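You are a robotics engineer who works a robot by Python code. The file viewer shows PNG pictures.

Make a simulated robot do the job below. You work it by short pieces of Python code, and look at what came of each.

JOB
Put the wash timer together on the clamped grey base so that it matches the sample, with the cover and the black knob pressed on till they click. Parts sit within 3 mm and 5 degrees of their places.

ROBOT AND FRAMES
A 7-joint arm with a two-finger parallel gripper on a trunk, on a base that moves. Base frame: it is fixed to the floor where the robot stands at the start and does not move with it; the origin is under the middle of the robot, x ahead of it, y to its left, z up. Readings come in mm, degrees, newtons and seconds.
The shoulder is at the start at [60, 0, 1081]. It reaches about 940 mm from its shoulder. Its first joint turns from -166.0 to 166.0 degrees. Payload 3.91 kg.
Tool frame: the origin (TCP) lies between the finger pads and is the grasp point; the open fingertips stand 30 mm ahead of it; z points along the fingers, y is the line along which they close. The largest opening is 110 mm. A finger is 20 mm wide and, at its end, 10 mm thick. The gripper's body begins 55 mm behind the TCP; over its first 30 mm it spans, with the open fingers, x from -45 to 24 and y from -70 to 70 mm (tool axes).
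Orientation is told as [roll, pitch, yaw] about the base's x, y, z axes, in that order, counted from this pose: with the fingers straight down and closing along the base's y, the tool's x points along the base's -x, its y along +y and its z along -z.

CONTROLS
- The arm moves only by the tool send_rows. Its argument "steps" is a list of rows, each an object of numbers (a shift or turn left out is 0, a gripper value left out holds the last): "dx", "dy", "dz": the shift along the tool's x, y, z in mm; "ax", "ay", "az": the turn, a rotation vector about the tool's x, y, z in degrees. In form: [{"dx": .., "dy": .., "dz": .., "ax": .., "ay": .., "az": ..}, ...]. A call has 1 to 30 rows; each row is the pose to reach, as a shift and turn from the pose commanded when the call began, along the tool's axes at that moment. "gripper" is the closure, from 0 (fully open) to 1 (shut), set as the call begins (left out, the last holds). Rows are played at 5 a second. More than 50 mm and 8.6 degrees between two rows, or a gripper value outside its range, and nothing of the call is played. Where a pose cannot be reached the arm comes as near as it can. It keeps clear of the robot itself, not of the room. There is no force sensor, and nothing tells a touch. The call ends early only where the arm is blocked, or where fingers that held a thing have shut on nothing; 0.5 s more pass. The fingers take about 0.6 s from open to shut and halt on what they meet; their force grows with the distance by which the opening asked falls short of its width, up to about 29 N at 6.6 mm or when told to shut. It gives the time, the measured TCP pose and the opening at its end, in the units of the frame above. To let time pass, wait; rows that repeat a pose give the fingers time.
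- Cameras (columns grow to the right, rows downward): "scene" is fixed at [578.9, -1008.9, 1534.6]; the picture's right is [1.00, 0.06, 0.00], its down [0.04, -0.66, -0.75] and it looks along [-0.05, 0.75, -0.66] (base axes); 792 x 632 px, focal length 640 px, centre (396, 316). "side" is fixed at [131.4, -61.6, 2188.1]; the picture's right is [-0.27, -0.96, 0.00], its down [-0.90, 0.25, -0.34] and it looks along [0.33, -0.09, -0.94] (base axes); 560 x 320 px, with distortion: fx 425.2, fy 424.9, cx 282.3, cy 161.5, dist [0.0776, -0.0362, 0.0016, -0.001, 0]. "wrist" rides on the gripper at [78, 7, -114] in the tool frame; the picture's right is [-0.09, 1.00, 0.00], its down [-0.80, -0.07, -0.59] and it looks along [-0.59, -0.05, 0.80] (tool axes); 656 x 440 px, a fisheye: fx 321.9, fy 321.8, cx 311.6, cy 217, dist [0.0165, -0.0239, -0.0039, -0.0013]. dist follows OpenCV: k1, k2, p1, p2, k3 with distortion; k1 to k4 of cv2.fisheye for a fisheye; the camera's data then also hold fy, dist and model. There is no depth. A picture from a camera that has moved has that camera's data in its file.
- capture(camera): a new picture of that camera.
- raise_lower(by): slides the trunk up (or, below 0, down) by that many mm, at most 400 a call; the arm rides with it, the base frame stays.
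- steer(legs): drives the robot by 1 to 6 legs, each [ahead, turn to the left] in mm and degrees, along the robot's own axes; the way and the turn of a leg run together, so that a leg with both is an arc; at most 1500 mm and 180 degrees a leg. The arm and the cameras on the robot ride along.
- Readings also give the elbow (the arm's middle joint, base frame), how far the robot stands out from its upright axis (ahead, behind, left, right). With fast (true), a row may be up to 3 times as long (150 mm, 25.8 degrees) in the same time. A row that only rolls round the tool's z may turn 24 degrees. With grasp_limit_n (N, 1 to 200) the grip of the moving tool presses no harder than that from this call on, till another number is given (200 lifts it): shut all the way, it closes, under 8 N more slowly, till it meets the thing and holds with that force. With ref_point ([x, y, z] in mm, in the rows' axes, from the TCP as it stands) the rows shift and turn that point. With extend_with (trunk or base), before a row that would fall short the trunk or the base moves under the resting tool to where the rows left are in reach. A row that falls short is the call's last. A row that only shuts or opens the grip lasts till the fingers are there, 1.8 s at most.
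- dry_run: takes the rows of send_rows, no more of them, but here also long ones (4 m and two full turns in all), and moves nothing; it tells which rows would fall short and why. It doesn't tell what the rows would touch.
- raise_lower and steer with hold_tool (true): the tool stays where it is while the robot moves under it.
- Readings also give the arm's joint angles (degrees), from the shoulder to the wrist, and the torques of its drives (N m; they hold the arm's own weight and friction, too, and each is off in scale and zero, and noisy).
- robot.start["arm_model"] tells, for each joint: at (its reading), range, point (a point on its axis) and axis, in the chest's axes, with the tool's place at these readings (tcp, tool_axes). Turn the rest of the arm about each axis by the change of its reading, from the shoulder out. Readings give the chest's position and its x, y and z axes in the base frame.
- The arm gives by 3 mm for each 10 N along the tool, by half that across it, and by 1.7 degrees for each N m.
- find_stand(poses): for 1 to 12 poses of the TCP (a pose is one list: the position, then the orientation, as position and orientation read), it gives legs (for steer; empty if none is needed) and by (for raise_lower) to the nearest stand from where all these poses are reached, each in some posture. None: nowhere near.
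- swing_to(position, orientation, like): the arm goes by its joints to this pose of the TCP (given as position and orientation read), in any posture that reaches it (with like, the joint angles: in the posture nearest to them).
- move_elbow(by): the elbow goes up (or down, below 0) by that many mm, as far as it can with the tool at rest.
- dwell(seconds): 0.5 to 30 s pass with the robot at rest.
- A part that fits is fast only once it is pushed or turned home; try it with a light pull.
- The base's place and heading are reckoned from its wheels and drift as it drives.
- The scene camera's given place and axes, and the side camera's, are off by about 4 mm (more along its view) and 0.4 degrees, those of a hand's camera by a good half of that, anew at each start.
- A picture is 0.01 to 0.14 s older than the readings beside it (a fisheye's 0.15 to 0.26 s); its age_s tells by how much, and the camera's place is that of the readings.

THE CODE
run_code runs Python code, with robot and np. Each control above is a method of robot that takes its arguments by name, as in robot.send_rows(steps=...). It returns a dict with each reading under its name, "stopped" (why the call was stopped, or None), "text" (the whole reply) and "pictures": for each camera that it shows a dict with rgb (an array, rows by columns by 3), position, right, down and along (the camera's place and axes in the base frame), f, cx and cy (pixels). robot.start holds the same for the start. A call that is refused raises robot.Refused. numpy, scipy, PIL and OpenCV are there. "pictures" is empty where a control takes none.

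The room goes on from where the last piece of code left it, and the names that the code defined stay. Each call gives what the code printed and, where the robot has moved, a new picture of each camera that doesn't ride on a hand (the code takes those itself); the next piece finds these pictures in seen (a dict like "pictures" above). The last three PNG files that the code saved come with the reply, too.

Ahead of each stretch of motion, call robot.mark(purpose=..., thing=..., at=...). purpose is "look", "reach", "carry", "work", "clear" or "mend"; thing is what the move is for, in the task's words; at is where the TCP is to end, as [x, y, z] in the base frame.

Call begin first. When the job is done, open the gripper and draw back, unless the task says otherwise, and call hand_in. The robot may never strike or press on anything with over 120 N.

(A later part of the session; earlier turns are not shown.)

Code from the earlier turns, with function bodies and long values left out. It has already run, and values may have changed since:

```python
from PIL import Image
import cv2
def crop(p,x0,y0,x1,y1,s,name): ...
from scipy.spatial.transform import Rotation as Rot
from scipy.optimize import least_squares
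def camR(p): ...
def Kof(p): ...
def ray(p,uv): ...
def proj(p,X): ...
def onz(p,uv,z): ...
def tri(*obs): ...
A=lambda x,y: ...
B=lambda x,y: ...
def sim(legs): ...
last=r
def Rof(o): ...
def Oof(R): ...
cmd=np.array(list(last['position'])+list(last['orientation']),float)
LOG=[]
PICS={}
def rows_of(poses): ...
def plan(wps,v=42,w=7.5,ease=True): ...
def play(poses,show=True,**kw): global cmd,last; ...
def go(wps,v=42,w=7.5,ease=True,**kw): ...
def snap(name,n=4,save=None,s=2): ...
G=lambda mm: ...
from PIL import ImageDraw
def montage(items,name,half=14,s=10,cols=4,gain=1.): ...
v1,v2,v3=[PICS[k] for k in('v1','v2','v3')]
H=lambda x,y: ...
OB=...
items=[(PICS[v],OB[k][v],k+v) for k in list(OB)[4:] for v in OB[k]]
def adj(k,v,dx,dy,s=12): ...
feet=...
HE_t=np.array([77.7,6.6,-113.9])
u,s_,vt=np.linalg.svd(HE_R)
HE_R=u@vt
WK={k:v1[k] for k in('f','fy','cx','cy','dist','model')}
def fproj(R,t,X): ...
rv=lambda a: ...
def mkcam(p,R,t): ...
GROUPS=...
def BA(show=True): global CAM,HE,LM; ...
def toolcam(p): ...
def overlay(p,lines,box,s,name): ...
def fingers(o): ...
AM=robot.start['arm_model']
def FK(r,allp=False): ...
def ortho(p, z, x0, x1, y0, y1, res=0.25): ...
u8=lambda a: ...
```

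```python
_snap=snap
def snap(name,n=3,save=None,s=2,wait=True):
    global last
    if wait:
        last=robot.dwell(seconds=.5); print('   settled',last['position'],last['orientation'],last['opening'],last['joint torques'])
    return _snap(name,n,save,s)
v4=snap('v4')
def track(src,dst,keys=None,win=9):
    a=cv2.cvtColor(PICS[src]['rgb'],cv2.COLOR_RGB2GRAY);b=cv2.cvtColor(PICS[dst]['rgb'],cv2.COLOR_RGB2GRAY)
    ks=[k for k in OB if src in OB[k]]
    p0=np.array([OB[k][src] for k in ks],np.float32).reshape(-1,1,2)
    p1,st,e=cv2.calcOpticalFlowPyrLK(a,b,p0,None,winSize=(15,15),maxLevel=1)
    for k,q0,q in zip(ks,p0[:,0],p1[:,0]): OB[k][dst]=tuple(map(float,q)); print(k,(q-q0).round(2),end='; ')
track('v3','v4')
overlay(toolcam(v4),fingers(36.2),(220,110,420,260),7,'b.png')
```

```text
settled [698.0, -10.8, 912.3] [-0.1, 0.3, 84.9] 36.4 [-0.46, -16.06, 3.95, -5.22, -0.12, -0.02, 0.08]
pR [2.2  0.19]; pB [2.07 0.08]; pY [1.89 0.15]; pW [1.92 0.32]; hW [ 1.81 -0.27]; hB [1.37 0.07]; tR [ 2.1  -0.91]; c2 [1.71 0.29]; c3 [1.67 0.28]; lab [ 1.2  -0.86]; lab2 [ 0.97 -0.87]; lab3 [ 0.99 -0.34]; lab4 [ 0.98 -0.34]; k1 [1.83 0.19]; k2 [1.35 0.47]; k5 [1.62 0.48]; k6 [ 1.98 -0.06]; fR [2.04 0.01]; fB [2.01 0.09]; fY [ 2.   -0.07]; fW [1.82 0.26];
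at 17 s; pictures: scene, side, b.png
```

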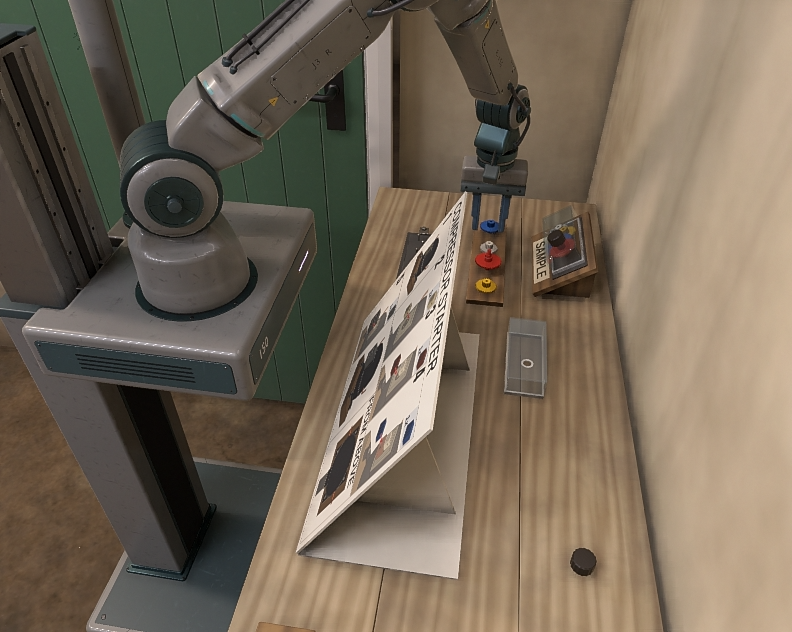

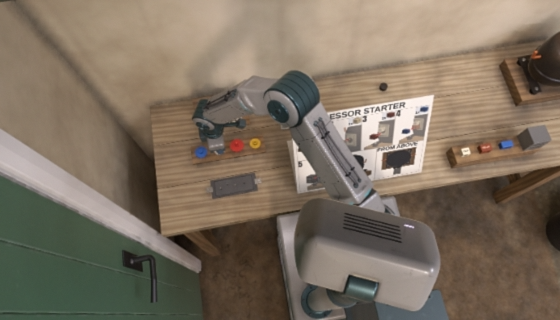

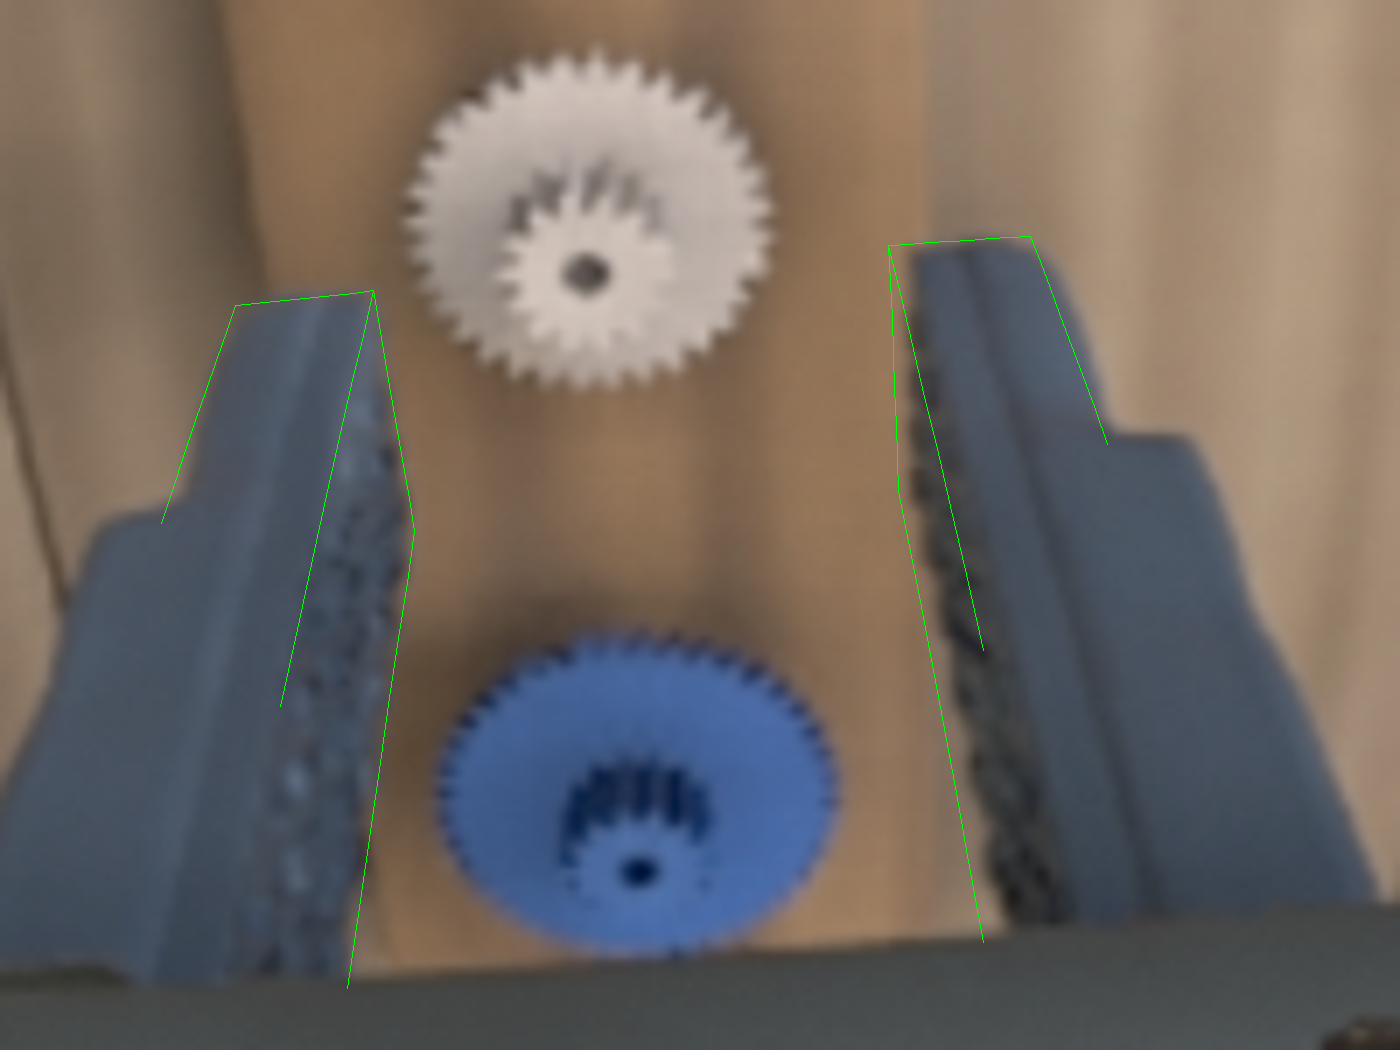

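```python
Q=lambda box,s:(lambda x,y:(box[0]+(x+.5)/s-.5,box[1]+(y+.5)/s-.5))
qa=Q((130,120),4);qb=Q((220,110),7)
FO=[((10,-1,55,0),qa(294,158)),((-10,-1,55,0),qa(331,289)),((10,1,55,0),qa(1169,85)),((-10,1,55,0),qa(1159,221)),
    ((10,-1,18.2,0),qb(379,289)),((-10,-1,18.2,0),qb(416,535)),((10,1,18.2,0),qb(911,245)),((-10,1,18.2,0),qb(915,495))]
SCR=np.array([H(262,553),H(403,552),H(836,526),H(993,509)])
LAG={'v1':np.array([3,80,-100,0,0,11.])/128,'v2':np.array([15,50,-115,0,0,45.])/126,'v3':np.array([91,10,-13,0,0,0.])/92}
RACK=['hB','hW','tR','hY']
def BA(show=True):
    global CAM,LM,HE
    views=sorted({v for k in OB for v in OB[k]}); keys=[k for k in OB if len(OB[k])>1]
    X0=np.array([LM[k] if k in LM else tri(*[(PICS[v],uv) for v,uv in OB[k].items()])[0] for k in keys]); ki={k:i for i,k in enumerate(keys)}
    ob={v:([ki[k] for k in keys if v in OB[k]],np.array([OB[k][v] for k in keys if v in OB[k]])) for v in views}
    Rn={v:camR(PICS[v]).T@HE_R for v in views}; Pn={v:(PICS[v]['position']-Rn[v]@HE_t+PICS[v]['meas'][:3])/2 for v in views}
    nv=len(views)
    def un(x):
        he=x[:6];ex=x[6:10];d=x[10:10+7*nv].reshape(-1,7);X=x[10+7*nv:].reshape(-1,3);C={}
        for v,e in zip(views,d):
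            l=-LAG.get(v,np.zeros(6))*(2+e[6]); Rt=rv(e[3:6]+l[3:])@Rn[v]
            C[v]=(rv(he[3:])@HE_R@Rt.T,Pn[v]+l[:3]+e[:3]+Rt@(HE_t+he[:3]))
        return he,ex,d,X,C
    def res(x):
        he,ex,d,X,C=un(x);o=[he[:3]/2,he[3:]/.3,(d[:,:3]/.4).ravel(),(d[:,3:6]/.08).ravel(),d[:,6]/1.2]
        for v in views: o.append(((fproj(*C[v],X[ob[v][0]])-ob[v][1])/.3).ravel())
        for g in GROUPS:
            z=X[[ki[k] for k in g],2];o.append((z-z.mean())/.15)
        for c in 'RBYW': o.append((X[ki['p'+c],:2]-X[ki['f'+c],:2])/.05)
        o.append(np.diff(X[[ki[k] for k in RACK],:2],2,axis=0).ravel()/.4)
        Rh,th=rv(he[3:])@HE_R,HE_t+he[:3]
        o.append((fproj(Rh,th,[(a[0],a[1]*(a[2]+ex[0]),30) for a,_ in FO])-np.array([u for _,u in FO])).ravel()/.7)
        o.append((fproj(Rh,th,[(22,y,-65+ex[1]) for y in(-46-ex[2],-26-ex[3],26+ex[3],46+ex[2])])-SCR).ravel()/.7)
        return np.concatenate(o)
    s=least_squares(res,np.r_[np.zeros(10+7*nv),X0.ravel()],loss='soft_l1',f_scale=2)
    HE,ex,d,X,C=un(s.x);CAM={v:mkcam(PICS[v],*C[v]) for v in views};LM=dict(zip(keys,X))
    if show:
        print('HE',HE.round(2),ex.round(2),'finger res',s.fun[-24:].round(1))
        for v,e in zip(views,d): print(v,e.round(2),'rms',np.sqrt(np.mean((fproj(*C[v],X[ob[v][0]])-ob[v][1])**2)).round(2))
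        print({k:LM[k].round(1).tolist() for k in keys})
np.set_printoptions(suppress=True,linewidth=200)
BA()
def circ(c,r,n=60): a=np.linspace(0,2*np.pi,n);return np.c_[c[0]+r*np.cos(a),c[1]+r*np.sin(a),np.full(n,c[2])]
Z=lambda z:np.array([0,0,z])
L=[circ(LM['hW'],8),circ(LM['hW']-Z(10),16),circ(LM['hB'],8),circ(LM['hB']-Z(10),20),circ(LM['tR'],3),circ(LM['tR']-Z(24),24),circ(LM['hY'],8),circ(LM['hY']-Z(10),18)]
overlay(CAM['v4'],L,(240,0,370,250),5,'a.png');overlay(CAM['v2'],L,(110,0,240,260),5,'b.png');overlay(CAM['v1'],L,(190,110,370,250),7,'c.png')
for a,b in('WY','YB','BR'):print(a,b,np.linalg.norm(LM['p'+a]-LM['p'+b]))
```

```text
HE [-2.33 -0.99  0.23  0.45 -0.05 -0.  ] [ 0.51  2.12  0.88 -0.24] finger res [ 0.1 -0.3  0.2 -0.5  0.2  0.6 -0.7  1.3 -0.8  0.2 -0.2 -0.7 -0.4  0.4  0.3 -0.4  0.4  0.7  0.1  0.3  0.  -0.2  0.2 -0.8]
v1 [-0.23  0.03 -0.13  0.01  0.01  0.01 -1.46] rms 0.34
v2 [ 0.29 -0.03  0.5   0.01 -0.03  0.03  1.25] rms 0.26
v3 [ 0.06  0.05 -0.09  0.02  0.04 -0.02 -0.73] rms 0.15
v4 [-0.11 -0.05 -0.22 -0.01  0.02 -0.01 -0.  ] rms 0.15
{'pR': [569.0, -55.7, 840.9], 'pB': [568.4, -25.6, 840.8], 'pY': [579.5, -1.1, 840.8], 'pW': [570.8, 22.4, 840.7], 'hW': [704.9, -4.6, 844.8], 'hY': [692.1, -127.5, 849.3], 'hB': [711.3, 56.3, 852.9], 'tR': [698.5, -65.8, 871.2], 'c1': [532.8, -93.2, 821.3], 'c2': [548.4, 57.7, 821.3], 'c3': [611.4, 51.3, 821.4], 'c4': [596.0, -99.5, 821.4], 'lab': [779.2, -107.3, 829.7], 'lab2': [804.1, -110.1, 847.2], 'lab3': [792.8, 22.8, 829.7], 'lab4': [817.2, 19.9, 847.2], 'k1': [588.4, 47.8, 824.7], 'k2': [570.7, 49.7, 824.8], 'k3': [574.0, -91.6, 824.8], 'k4': [556.2, -89.9, 824.8], 'k5': [590.3, 69.8, 824.8], 'k6': [572.4, 71.9, 824.8], 'fR': [569.0, -55.7, 825.9], 'fB': [568.4, -25.6, 826.0], 'fY': [579.5, -1.1, 825.9], 'fW':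 [570.9, 22.4, 826.0]}
W Y 25.086445699176842
Y B 26.94632479560909
B R 30.039550713700816
at 17 s; pictures: a.png, b.png, c.png
```

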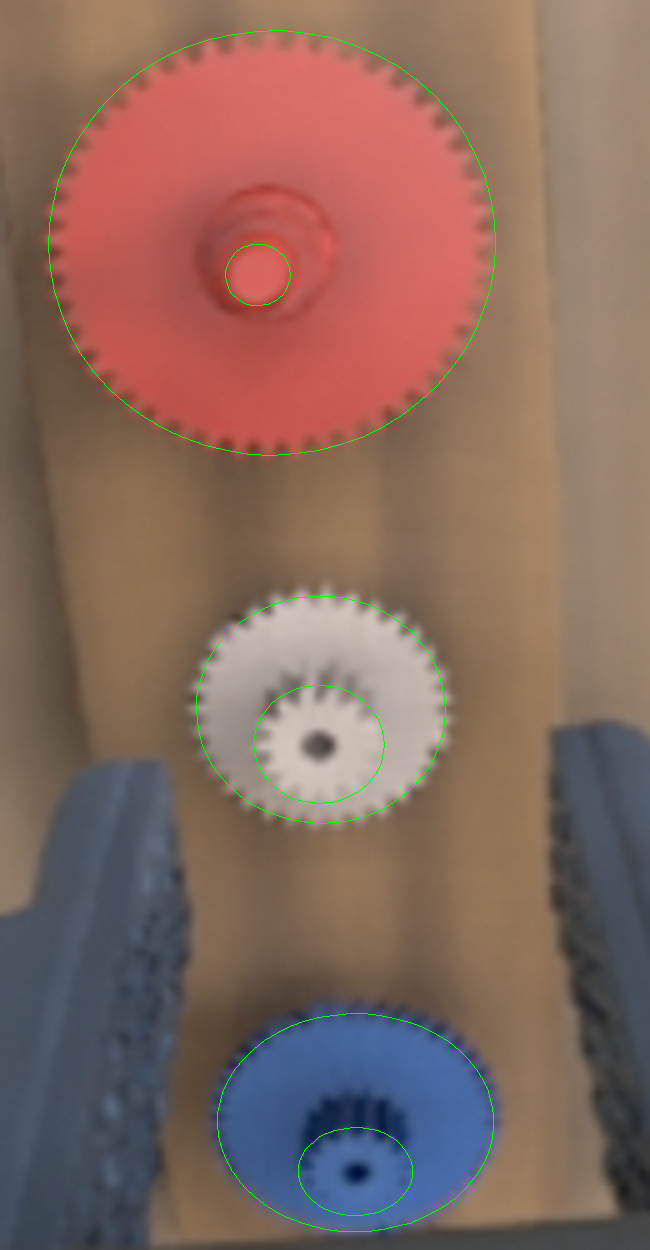

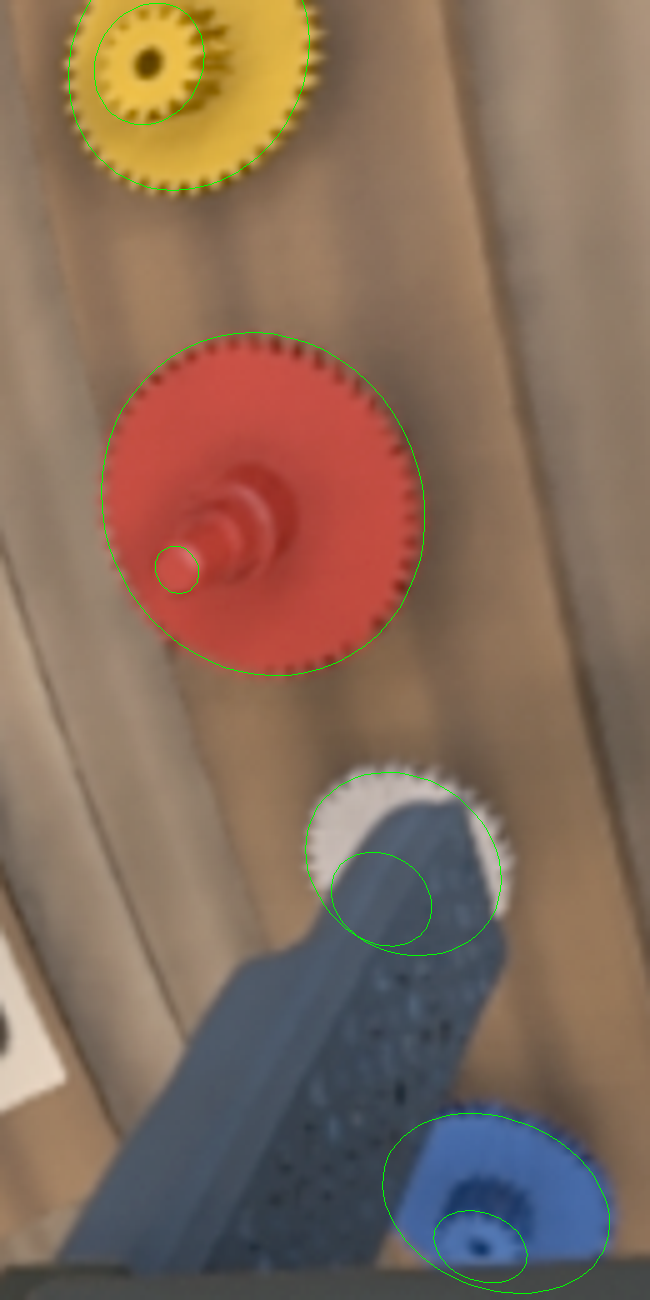

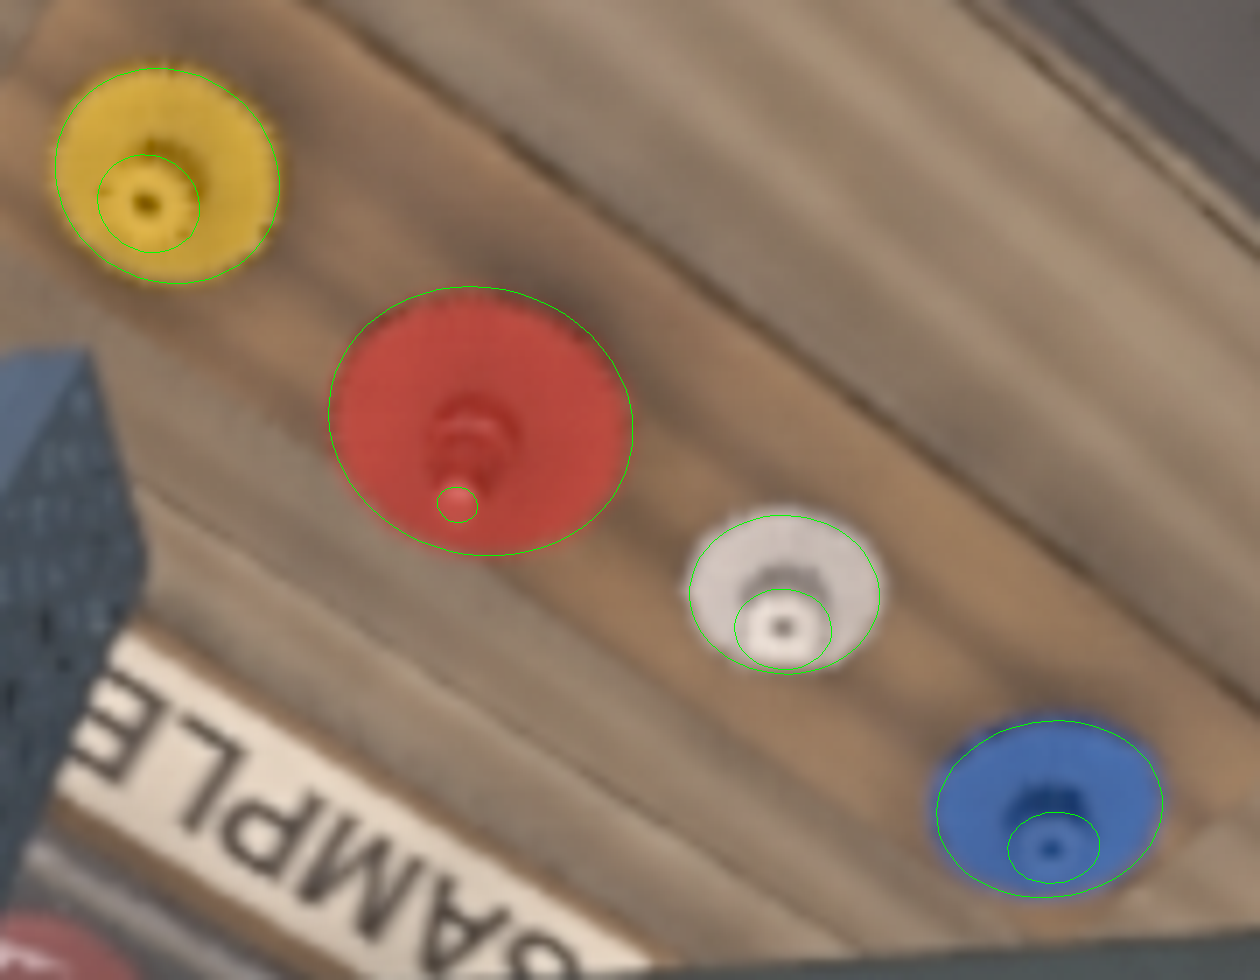

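```python
def planez(a,b,box,zs):
    out=[]
    for z in zs:
        A_,B_=[ortho(CAM[v],z,*box,.4).mean(2) for v in(a,b)]
        A_,B_=[x-cv2.GaussianBlur(x,(0,0),10) for x in(A_,B_)]
        out.append(np.corrcoef(A_.ravel(),B_.ravel())[0,1])
    i=np.argmax(out);return round(zs[i],2),round(out[i],3)
print('table',planez('v2','v4',(625,655,-80,20),np.arange(810,825,.2)))
print('rack',planez('v2','v4',(673,722,-39,-27),np.arange(820,840,.2)))
robot.mark(purpose='reach',thing='white gear',at=[704.9,-4.6,866.5])
r=go([[703.3,-3.9,890,0,0,85],[703.5,-3.9,867,0,0,85]],v=16)
p=snap('v5')
def pred(name):
    p=PICS[name];Rt=camR(p).T@HE_R;P=(p['position']-Rt@HE_t+p['meas'][:3])/2
    return mkcam(p,rv(HE[3:])@HE_R@Rt.T,P+Rt@(HE_t+HE[:3]))
def vis(c,k):
    uv=proj(c,LM[k])[0]; return 6<uv[0]<640 and 4<uv[1]<240
c=pred('v5');ks=[k for k in LM if vis(c,k)]
montage([(p,proj(c,LM[k])[0],k) for k in ks],'a.png',half=10,s=12,cols=5)
overlay(c,L,(220,60,420,260),6,'b.png')
```

```text
table (np.float64(818.4), np.float64(0.975))
rack (np.float64(828.0), np.float64(0.736))
cmd [703.5  -3.9 867.    0.    0.   85. ] rows 5 stopped None
   {'t': 18.2, 'position': [705.2, -5.6, 868.3], 'orientation': [-0.1, 0.3, 84.9], 'opening': 36.4, 'joint angles': [-28.9, 54.3, 19.2, 95.2, -27.7, 35.6, -27.5], 'joint torques': [-0.8, -16.64, 3.59, -4.83, -0.14, -0.02, 0.1], 'elbow': [567.2, -188.6, 1337.2], 'chest position': [206.7, -320.5, 1145.3]}
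   settled [705.1, -5.8, 868.5] [-0.1, 0.3, 84.9] 36.4 [-0.28, -16.61, 3.94, -5.13, -0.13, 0.11, 0.06]
at 19 s; pictures: scene, side, a.png, b.png
```

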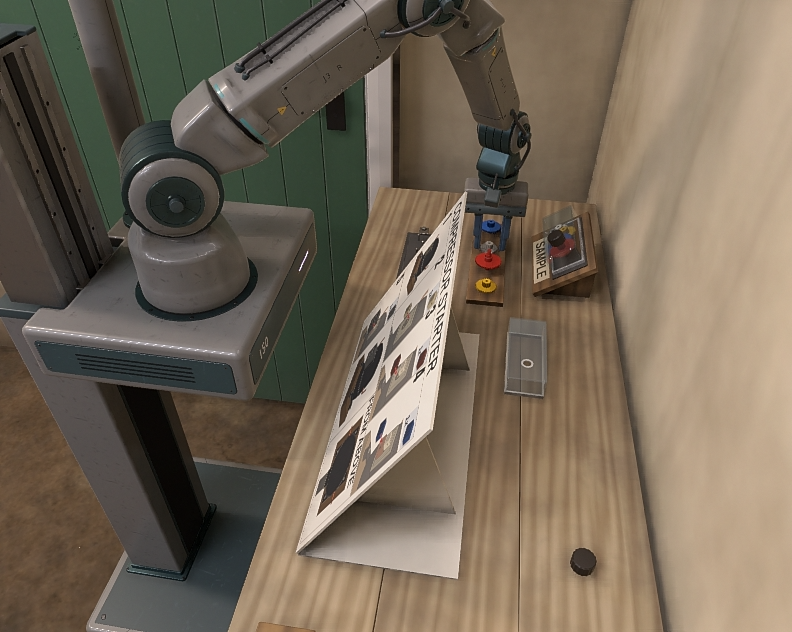

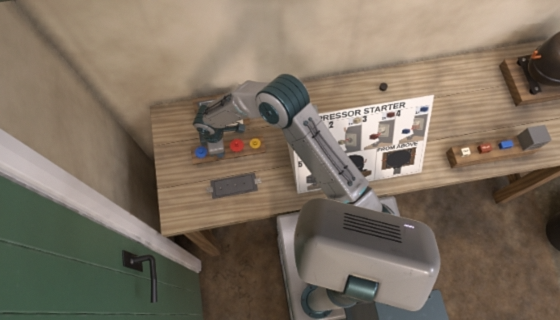

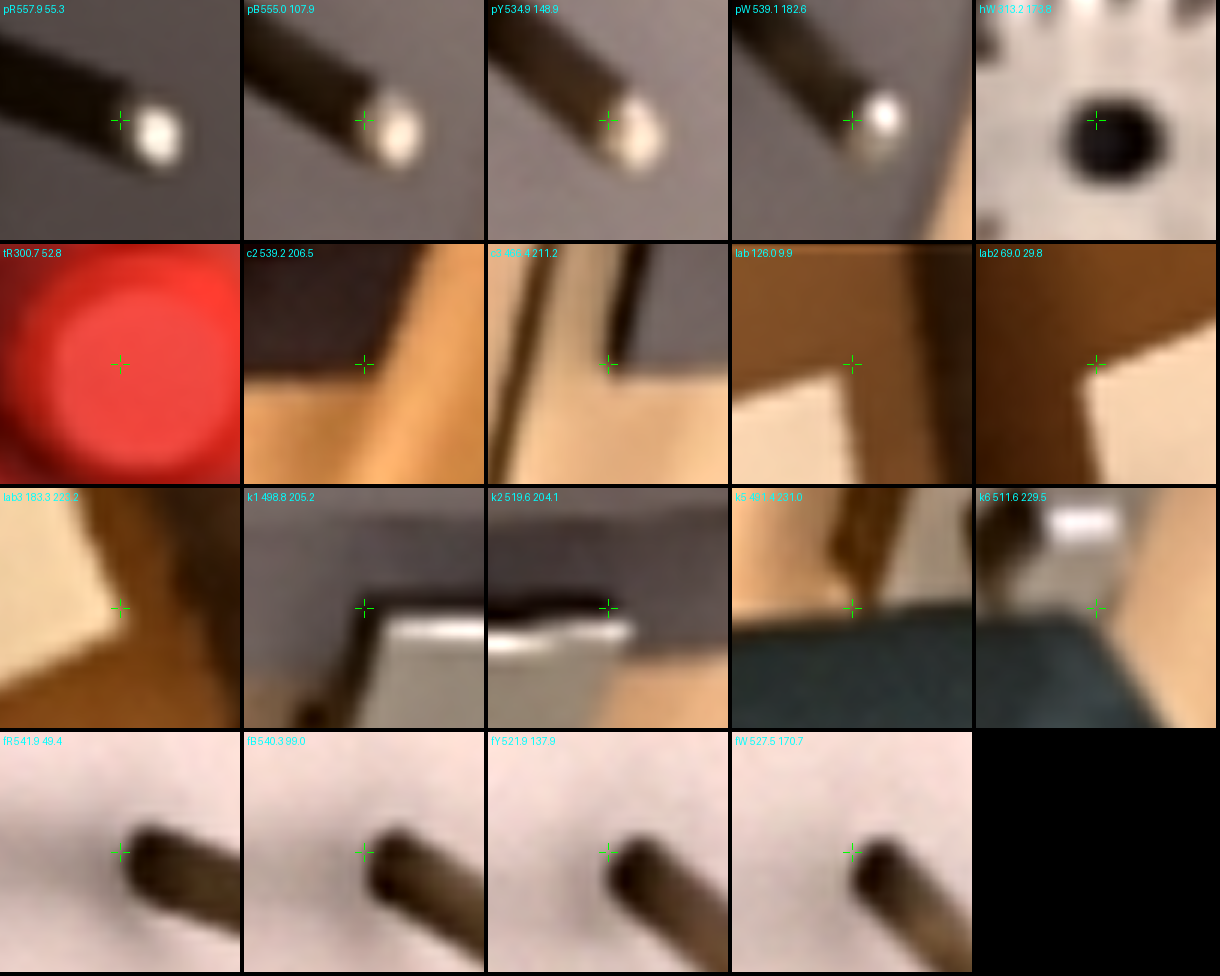

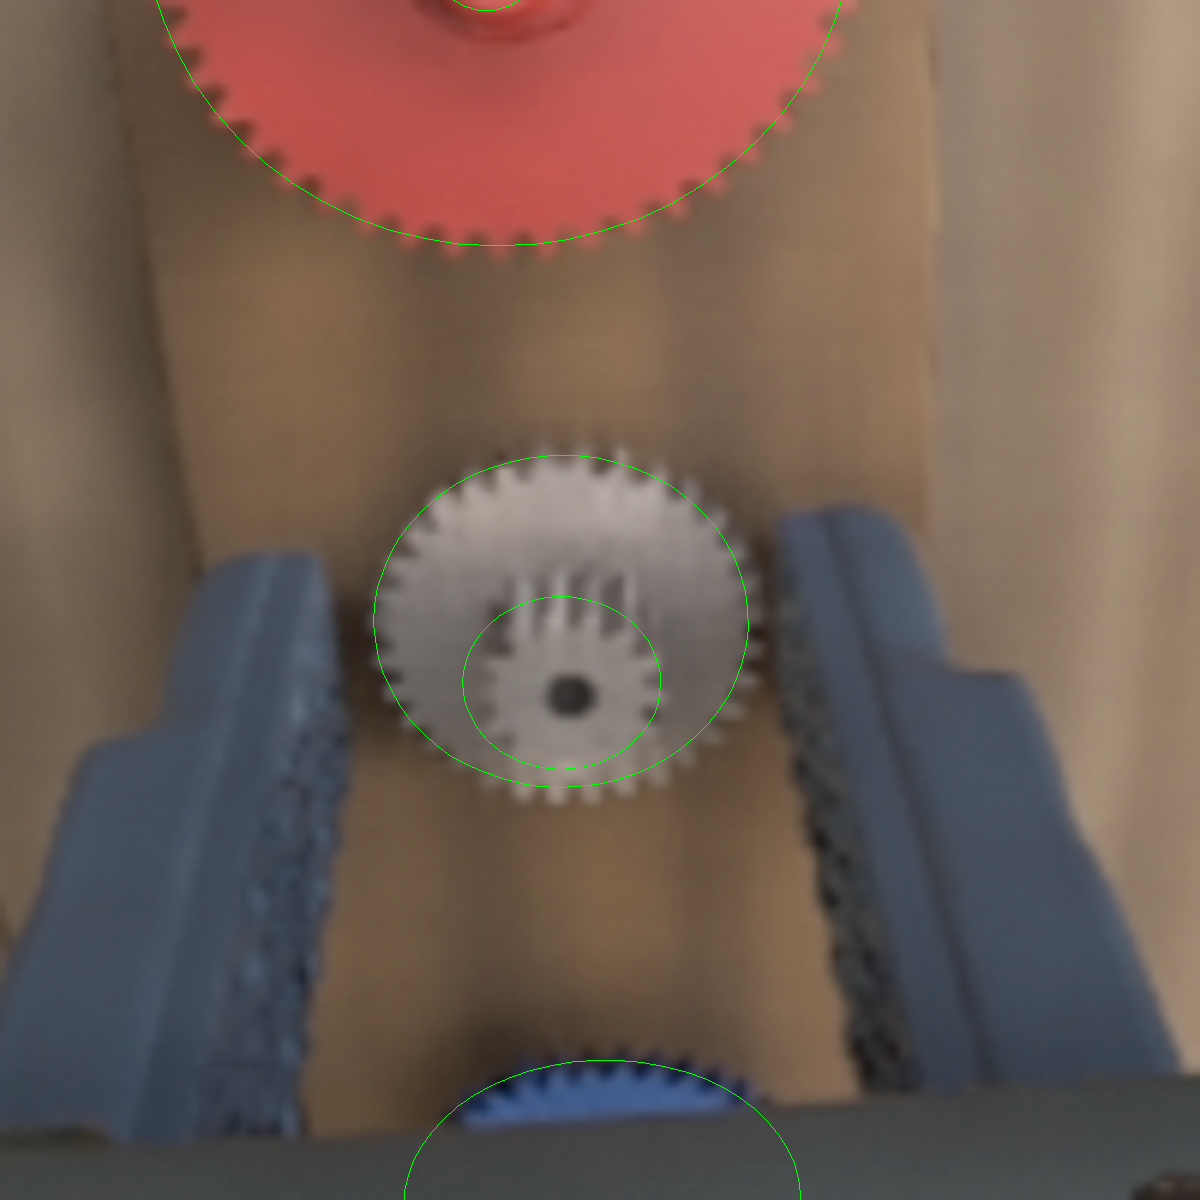

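```python
def addobs(name,c,d,s=12):
    for k,o in d.items(): OB[k][name]=tuple(proj(c,LM[k])[0]+np.array(o)/s)
addobs('v5',c,dict(pR=(32,14),pB=(28,13),pY=(27,15),pW=(22,12),hW=(18,21),tR=(24,14),c2=(14,14),c3=(13,14),lab=(-12,7),lab2=(-14,15),lab3=(8,19),k1=(21,12),k2=(25,14),fR=(33,14),fB=(31,17),fY=(29,20),fW=(27,20)))
BA()
def toolpose(c):
    Rt=camR(c).T@rv(HE[3:])@HE_R; return c['position']-Rt@(HE_t+HE[:3]),Rt
P,Rt=toolpose(CAM['v5']);print(P,Oof(Rt),Rt.T@(LM['hW']-P))
```

```text
HE [-2.27 -0.97  0.51  0.51 -0.04 -0.01] [ 0.46  2.34  0.87 -0.24] finger res [-0.  -0.4  0.2 -0.5  0.3  0.6 -0.6  1.3 -0.7  0.2 -0.2 -0.8 -0.5  0.3  0.2 -0.4  0.4  0.7  0.1  0.3  0.  -0.2  0.2 -0.8]
v1 [-0.11 -0.   -0.21  0.01  0.01  0.   -1.78] rms 0.34
v2 [ 0.32  0.05  0.74 -0.   -0.04  0.04  1.21] rms 0.27
v3 [ 0.04  0.18  0.18 -0.01  0.05 -0.   -0.33] rms 0.16
v4 [-0.51  0.04  0.09 -0.03  0.03  0.01 -0.  ] rms 0.17
v5 [ 0.21 -0.27 -0.93  0.08 -0.01 -0.04 -0.  ] rms 0.17
{'pR': [569.2, -55.6, 841.9], 'pB': [568.6, -25.8, 841.9], 'pY': [579.7, -1.4, 841.8], 'pW': [571.0, 22.0, 841.6], 'hW': [704.4, -4.9, 845.9], 'hY': [691.7, -127.0, 850.4], 'hB': [710.8, 55.8, 853.9], 'tR': [698.0, -65.8, 872.1], 'c1': [533.1, -93.0, 822.2], 'c2': [548.6, 57.4, 822.1], 'c3': [611.4, 51.0, 822.2], 'c4': [596.1, -99.2, 822.2], 'lab': [778.4, -107.0, 830.8], 'lab2': [803.1, -109.6, 848.2], 'lab3': [791.8, 22.5, 830.8], 'lab4': [816.2, 19.7, 848.2], 'k1': [588.5, 47.2, 825.9], 'k2': [570.8, 49.1, 826.0], 'k3': [574.2, -91.4, 826.0], 'k4': [556.5, -89.7, 826.0], 'k5': [590.4, 69.2, 826.0], 'k6': [572.6, 71.3, 826.0], 'fR': [569.3, -55.6, 827.3], 'fB': [568.6, -25.8, 827.3], 'fY': [579.7, -1.4, 827.3], 'fW': [571.0, 22.0, 827.4]}
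[705.02134747  -5.7038928  867.01943673] [-0.16005672  0.15465578 84.95250519] [-0.83843276  0.75616362 21.1637958 ]
at 19 s; pictures: none, as the robot has not moved
```

```python
r=play([cmd+[-.6,.5,0,0,0,0]],gripper=1,grasp_limit_n=15)
p=snap('v6')
c=pred('v6');P,Rt=toolpose(c);print(P,Oof(Rt))
overlay(c,[],(220,60,420,260),6,'b.png')
```

```text
cmd [702.9  -3.4 867.    0.    0.   85. ] rows 1 stopped None
   {'t': 20.1, 'position': [704.7, -5.3, 868.8], 'orientation': [0.0, 0.0, 84.9], 'opening': 12.3, 'joint angles': [-28.7, 54.2, 19.5, 95.3, -27.6, 35.4, -27.7], 'joint torques': [0.24, -16.63, 2.92, -4.85, -0.26, 0.12, 0.09], 'elbow': [564.5, -190.3, 1336.2], 'chest position': [206.6, -320.4, 1145.3]}
   settled [704.7, -5.3, 868.8] [0.0, -0.1, 84.9] 12.3 [0.86, -16.34, 2.75, -5.06, -0.25, 0.29, 0.04]
[705.17664926  -4.33798359 868.11808526] [-0.02997526 -0.24456923 85.07059325]
at 21 s; pictures: scene, side, b.png
```

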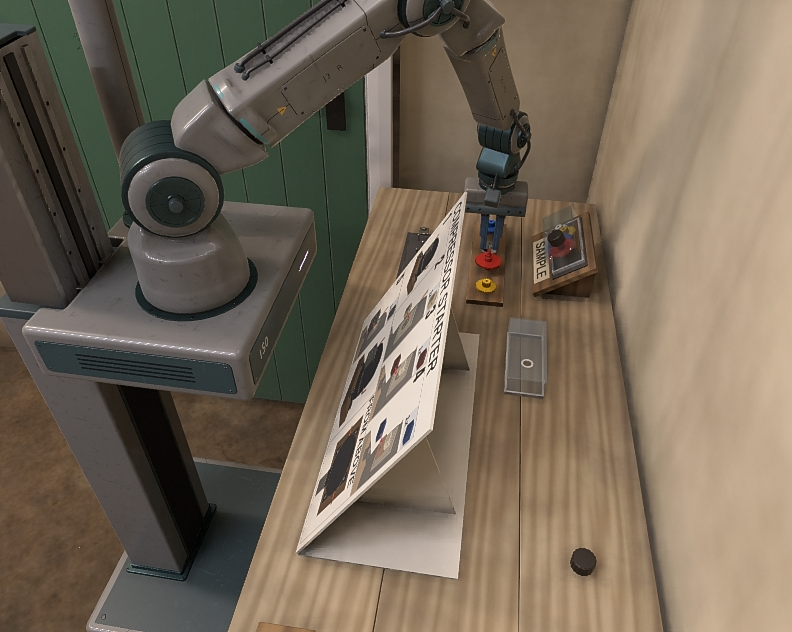

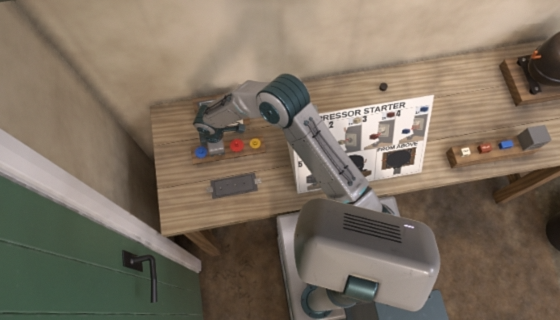

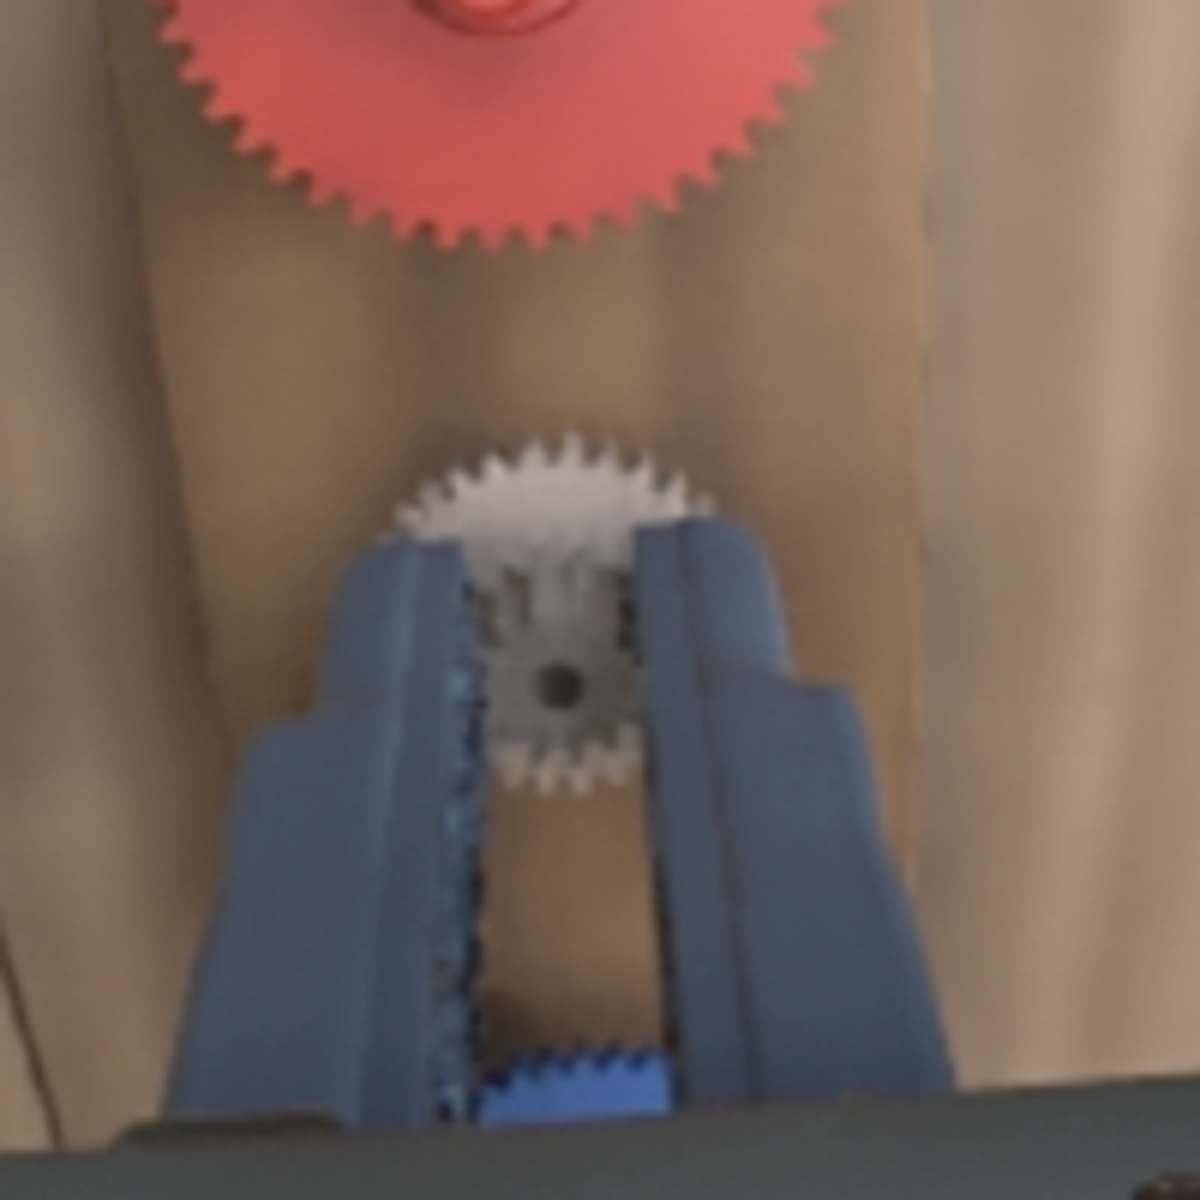

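```python
track('v5','v6'); 
def blob(p,uv,r=5,sign=-1):
    g=p['rgbf'].mean(2)*sign;uv=np.array(uv,float)
    for i in range(6):
        T=np.array([[.25,0,uv[0]-r],[0,.25,uv[1]-r]]);n=8*r+1
        a=cv2.warpAffine(g,T,(n,n),flags=cv2.INTER_CUBIC|cv2.WARP_INVERSE_MAP);yy,xx=np.mgrid[:n,:n]/4-r;m=np.hypot(xx,yy)<=r
        ring=np.median(a[m&(np.hypot(xx,yy)>r-.8)]);w=np.clip((a-ring)/(a[m].max()-ring),.3,.7)-.3;w*=m
        uv+=[(w*xx).sum()/w.sum(),(w*yy).sum()/w.sum()]
    return uv
print(blob(PICS['v6'],(313,174),6),blob(PICS['v5'],OB['hW']['v5'],6),OB['hW']);del OB['hW']['v6']
robot.mark(purpose='carry',thing='white gear',at=[571,22,866])
r=go([[702.9,-3.4,880,0,0,85],[702.9,-3.4,893,0,0,85],[680,1,905,0,0,85],[595,18,903,0,0,85],[570.5,22.5,888,0,0,85]],v=22)
p=snap('v7',save='c.png');print(blob(p,(313,174),6))
c=pred('v7');ks=[k for k in LM if vis(c,k) and k not in('hW','pW','fW')]
montage([(p,proj(c,LM[k])[0],k) for k in ks],'a.png',half=10,s=12,cols=5)
```

```text
pR [-0.92 -1.05]; pB [-0.99 -1.01]; pY [-1.19 -1.36]; pW [-1.2  -1.12]; hW [-0.97 -1.53]; tR [-1.66 -0.57]; c2 [-1.15 -1.78]; c3 [-1.14 -1.91]; lab [-1.11 -1.09]; lab2 [-1.52 -0.72]; lab3 [-0.54 -0.79]; k1 [-1.21 -1.3 ]; k2 [-0.9  -1.59]; fR [-0.64 -1.03]; fB [-0.76 -1.05]; fY [-0.92 -0.97]; fW [-1.03 -1.  ]; [313.40657247 174.02905746] [314.74137168 175.55912406] {'v1': (301.25, 199.25), 'v3': (301.6666666666667, 149.0), 'v4': (303.47943115234375, 148.72930908203125), 'v5': (np.float64(314.7031218403824), np.float64(175.5329942589278)), 'v6': (313.73443603515625, 174.00778198242188)}
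cmd [570.5  22.5 888.    0.    0.   85. ] rows 9 stopped None
   {'t': 22.8, 'position': [572.0, 20.9, 887.5], 'orientation': [0.0, 0.0, 84.8], 'opening': 12.3, 'joint angles': [-41.2, 44.3, 17.2, 113.2, -27.5, 26.4, -12.5], 'joint torques': [-0.64, -13.87, 3.6, -4.52, -0.05, 0.2, 0.01], 'elbow': [500.5, -148.9, 1393.3], 'chest position': [206.7, -320.6, 1145.3]}
   settled [572.0, 21.2, 887.3] [0.0, 0.0, 84.8] 12.3 [-0.4, -14.41, 3.17, -4.41, -0.1, 0.11, 0.07]
[313.73941746 174.12728086]
at 23 s; pictures: scene, side, c.png, a.png
```

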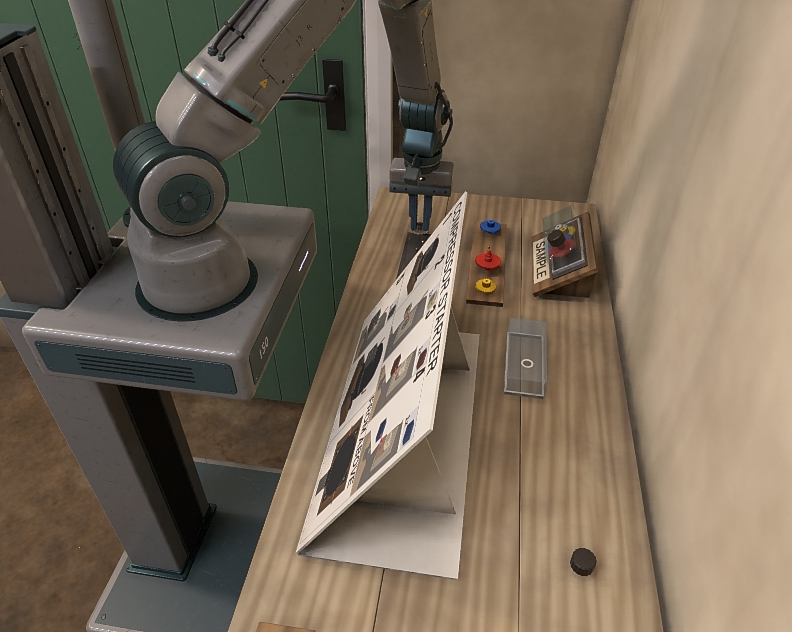

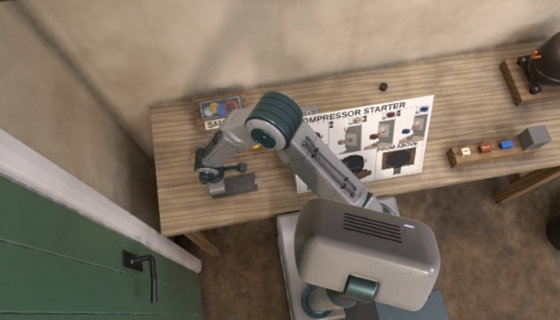

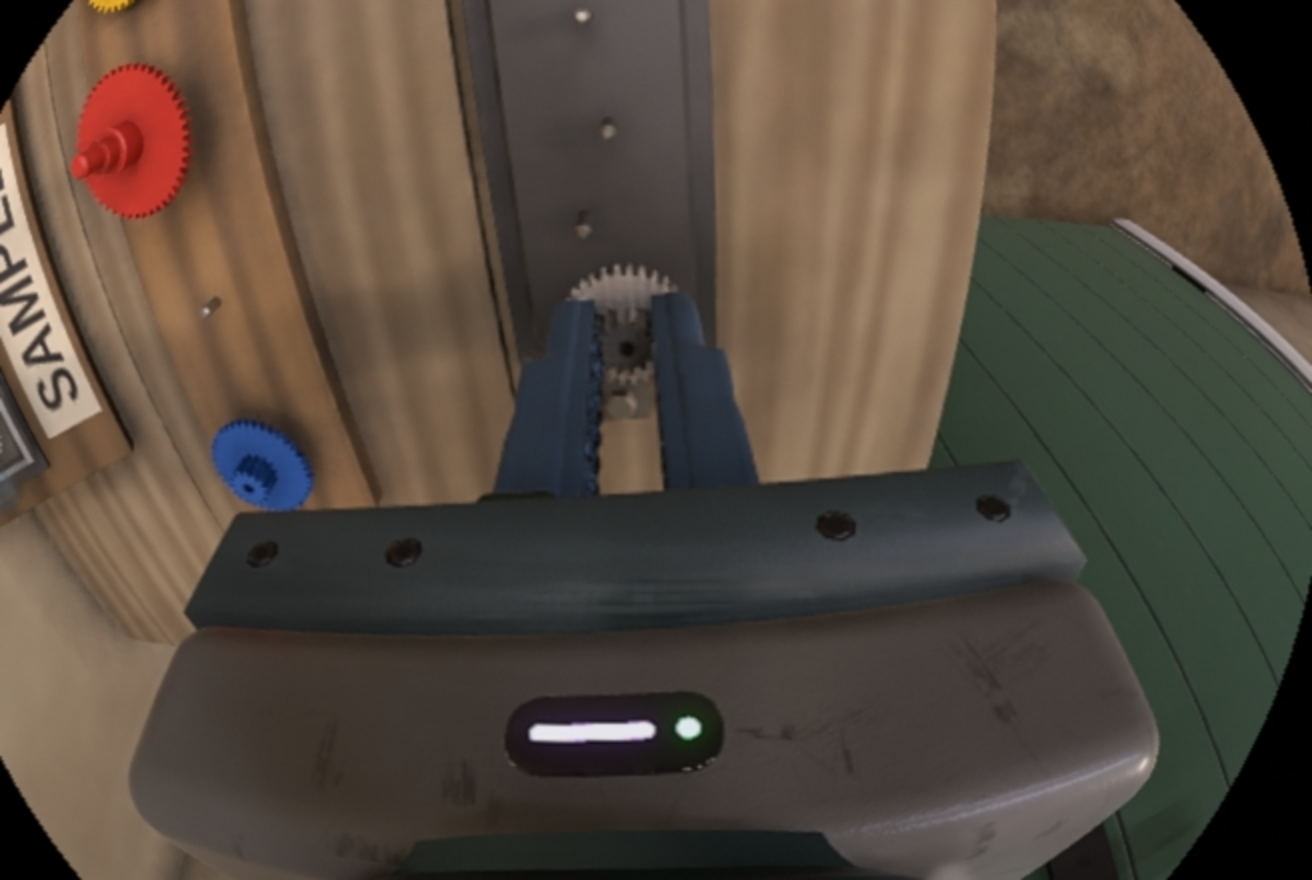

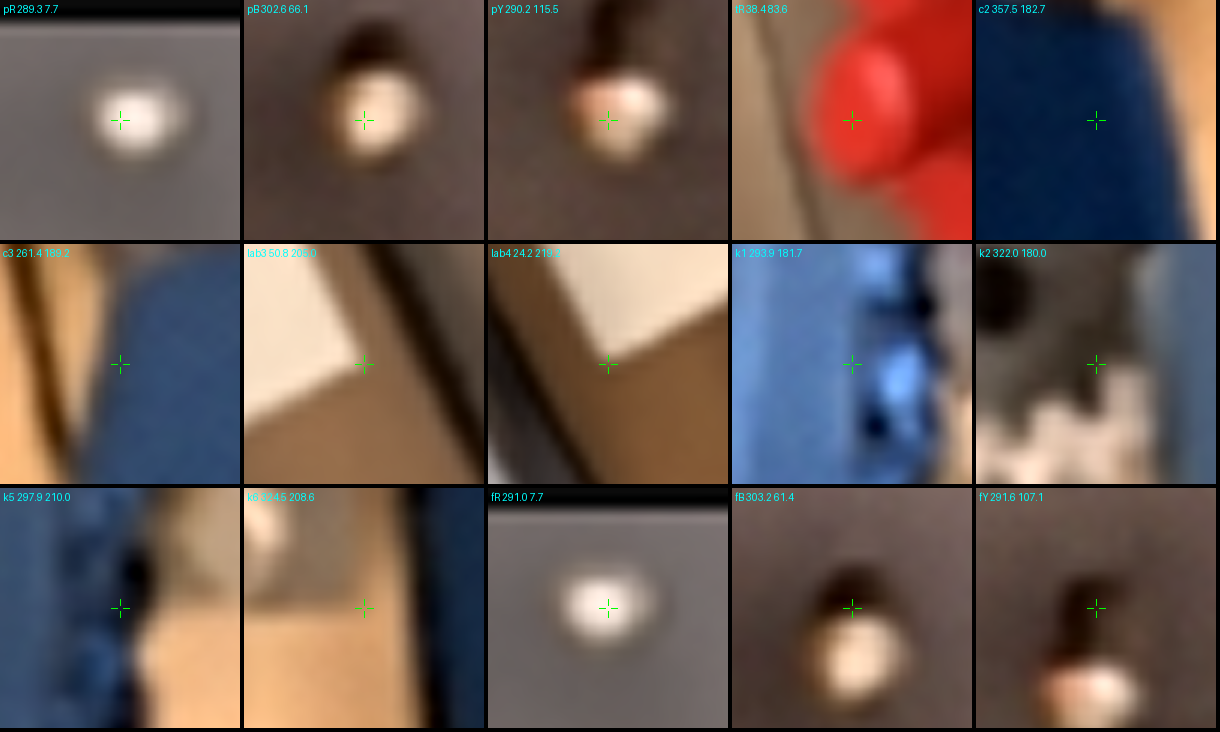

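```python
addobs('v7',c,dict(pR=(15,-3),pB=(10,-6),pY=(9,-5),tR=(-2,-2),lab3=(-2,-2),lab4=(0,-3),k6=(0,3),fB=(8,-4),fY=(7,0)))
OB['hB']['v7']=tuple(blob(p,proj(c,LM['hB'])[0],4));print(OB['hB']['v7'],proj(c,LM['hB']))
BA()
P6,R6=toolpose(CAM['v6']);g=R6.T@(LM['hW']-P6);print('gear in tool at grip',g)
gW=onz(toolcam(p),blob(p,(313,174),6),g[2]);print(gW)
P,Rt=toolpose(CAM['v7']);print(P,Oof(Rt),'gear bottom',P+Rt@(gW+Z(15)),'pin',LM['pW'])
def gearline(c,N,ph=0):
    pts=[]
    for i in range(N):
        for da,r in((-.33,N/2-1.25),(-.25,N/2),(-.1,N/2+1),(.1,N/2+1),(.25,N/2),(.33,N/2-1.25)):
            a=ph+2*np.pi*(i+da)/N;pts.append([c[0]+r*np.cos(a),c[1]+r*np.sin(a),c[2]])
    return np.array(pts+pts[:1])
overlay(toolcam(p),[circ(gW,8),circ(gW,2.2),circ(gW+Z(10),17),circ(gW+Z(13),17)],(265,115,365,215),11,'a.png')
crop(CAM['v7'],20,20,170,260,5,'b.png')
```

```text
(np.float64(123.82548078270386), np.float64(243.90301978249659)) [[124.27100765 243.9086863 ]]
HE [-2.17 -1.06  0.44  0.53 -0.09  0.04] [ 0.48  2.33  0.94 -0.21] finger res [-0.1 -0.5  0.1 -0.6  0.2  0.7 -0.8  1.4 -0.8  0.2 -0.3 -0.8 -0.5  0.4  0.2 -0.4  0.4  0.6  0.2  0.2  0.1 -0.1  0.2 -0.7]
v1 [-0.13  0.05 -0.11  0.01  0.01  0.01 -1.49] rms 0.34
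v2 [ 0.33  0.07  0.96 -0.01 -0.04  0.04  1.24] rms 0.28
v3 [ 0.06  0.31  0.36 -0.02  0.06  0.   -0.41] rms 0.17
v4 [-0.42  0.18  0.27 -0.04  0.04  0.02  0.  ] rms 0.2
v5 [ 0.29 -0.11 -0.79  0.06 -0.   -0.03  0.  ] rms 0.14
v6 [-0.48 -0.85 -0.54  0.03 -0.01 -0.06  0.  ] rms 0.21
v7 [ 0.27  0.12 -0.08  0.01 -0.01  0.05 -0.  ] rms 0.13
{'pR': [569.2, -55.6, 842.0], 'pB': [568.5, -25.8, 841.9], 'pY': [579.6, -1.3, 841.9], 'pW': [570.9, 22.1, 841.7], 'hW': [704.4, -4.8, 846.2], 'hY': [692.0, -127.0, 850.3], 'hB': [710.7, 55.8, 854.4], 'tR': [698.2, -65.7, 872.3], 'c1': [533.1, -93.1, 822.1], 'c2': [548.4, 57.5, 822.1], 'c3': [611.3, 51.2, 822.1], 'c4': [596.2, -99.2, 822.1], 'lab': [778.5, -106.8, 831.1], 'lab2': [803.5, -109.5, 848.3], 'lab3': [791.7, 22.7, 831.1], 'lab4': [816.3, 20.0, 848.3], 'k1': [588.5, 47.2, 826.2], 'k2': [570.7, 49.0, 826.3], 'k3': [574.3, -91.4, 826.3], 'k4': [556.5, -89.7, 826.3], 'k5': [590.3, 69.2, 826.3], 'k6': [572.6, 71.2, 826.4], 'fR': [569.2, -55.6, 827.4], 'fB': [568.5, -25.8, 827.5], 'fY': [579.6, -1.3, 827.5], 'fW': [570.9, 22.1, 827.6]}
gear in tool at grip [-0.26096545  0.30632897 21.40367311]
[-0.11541538  0.37670936 21.40367311]
[572.26623636  21.60305627 887.63907108] [ 0.02274787 -0.03466643 84.97978332] gear bottom [571.88860149  21.77419965 851.23562689] pin [570.92686702  22.09755226 841.68550967]
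at 23 s; pictures: a.png, b.png
```

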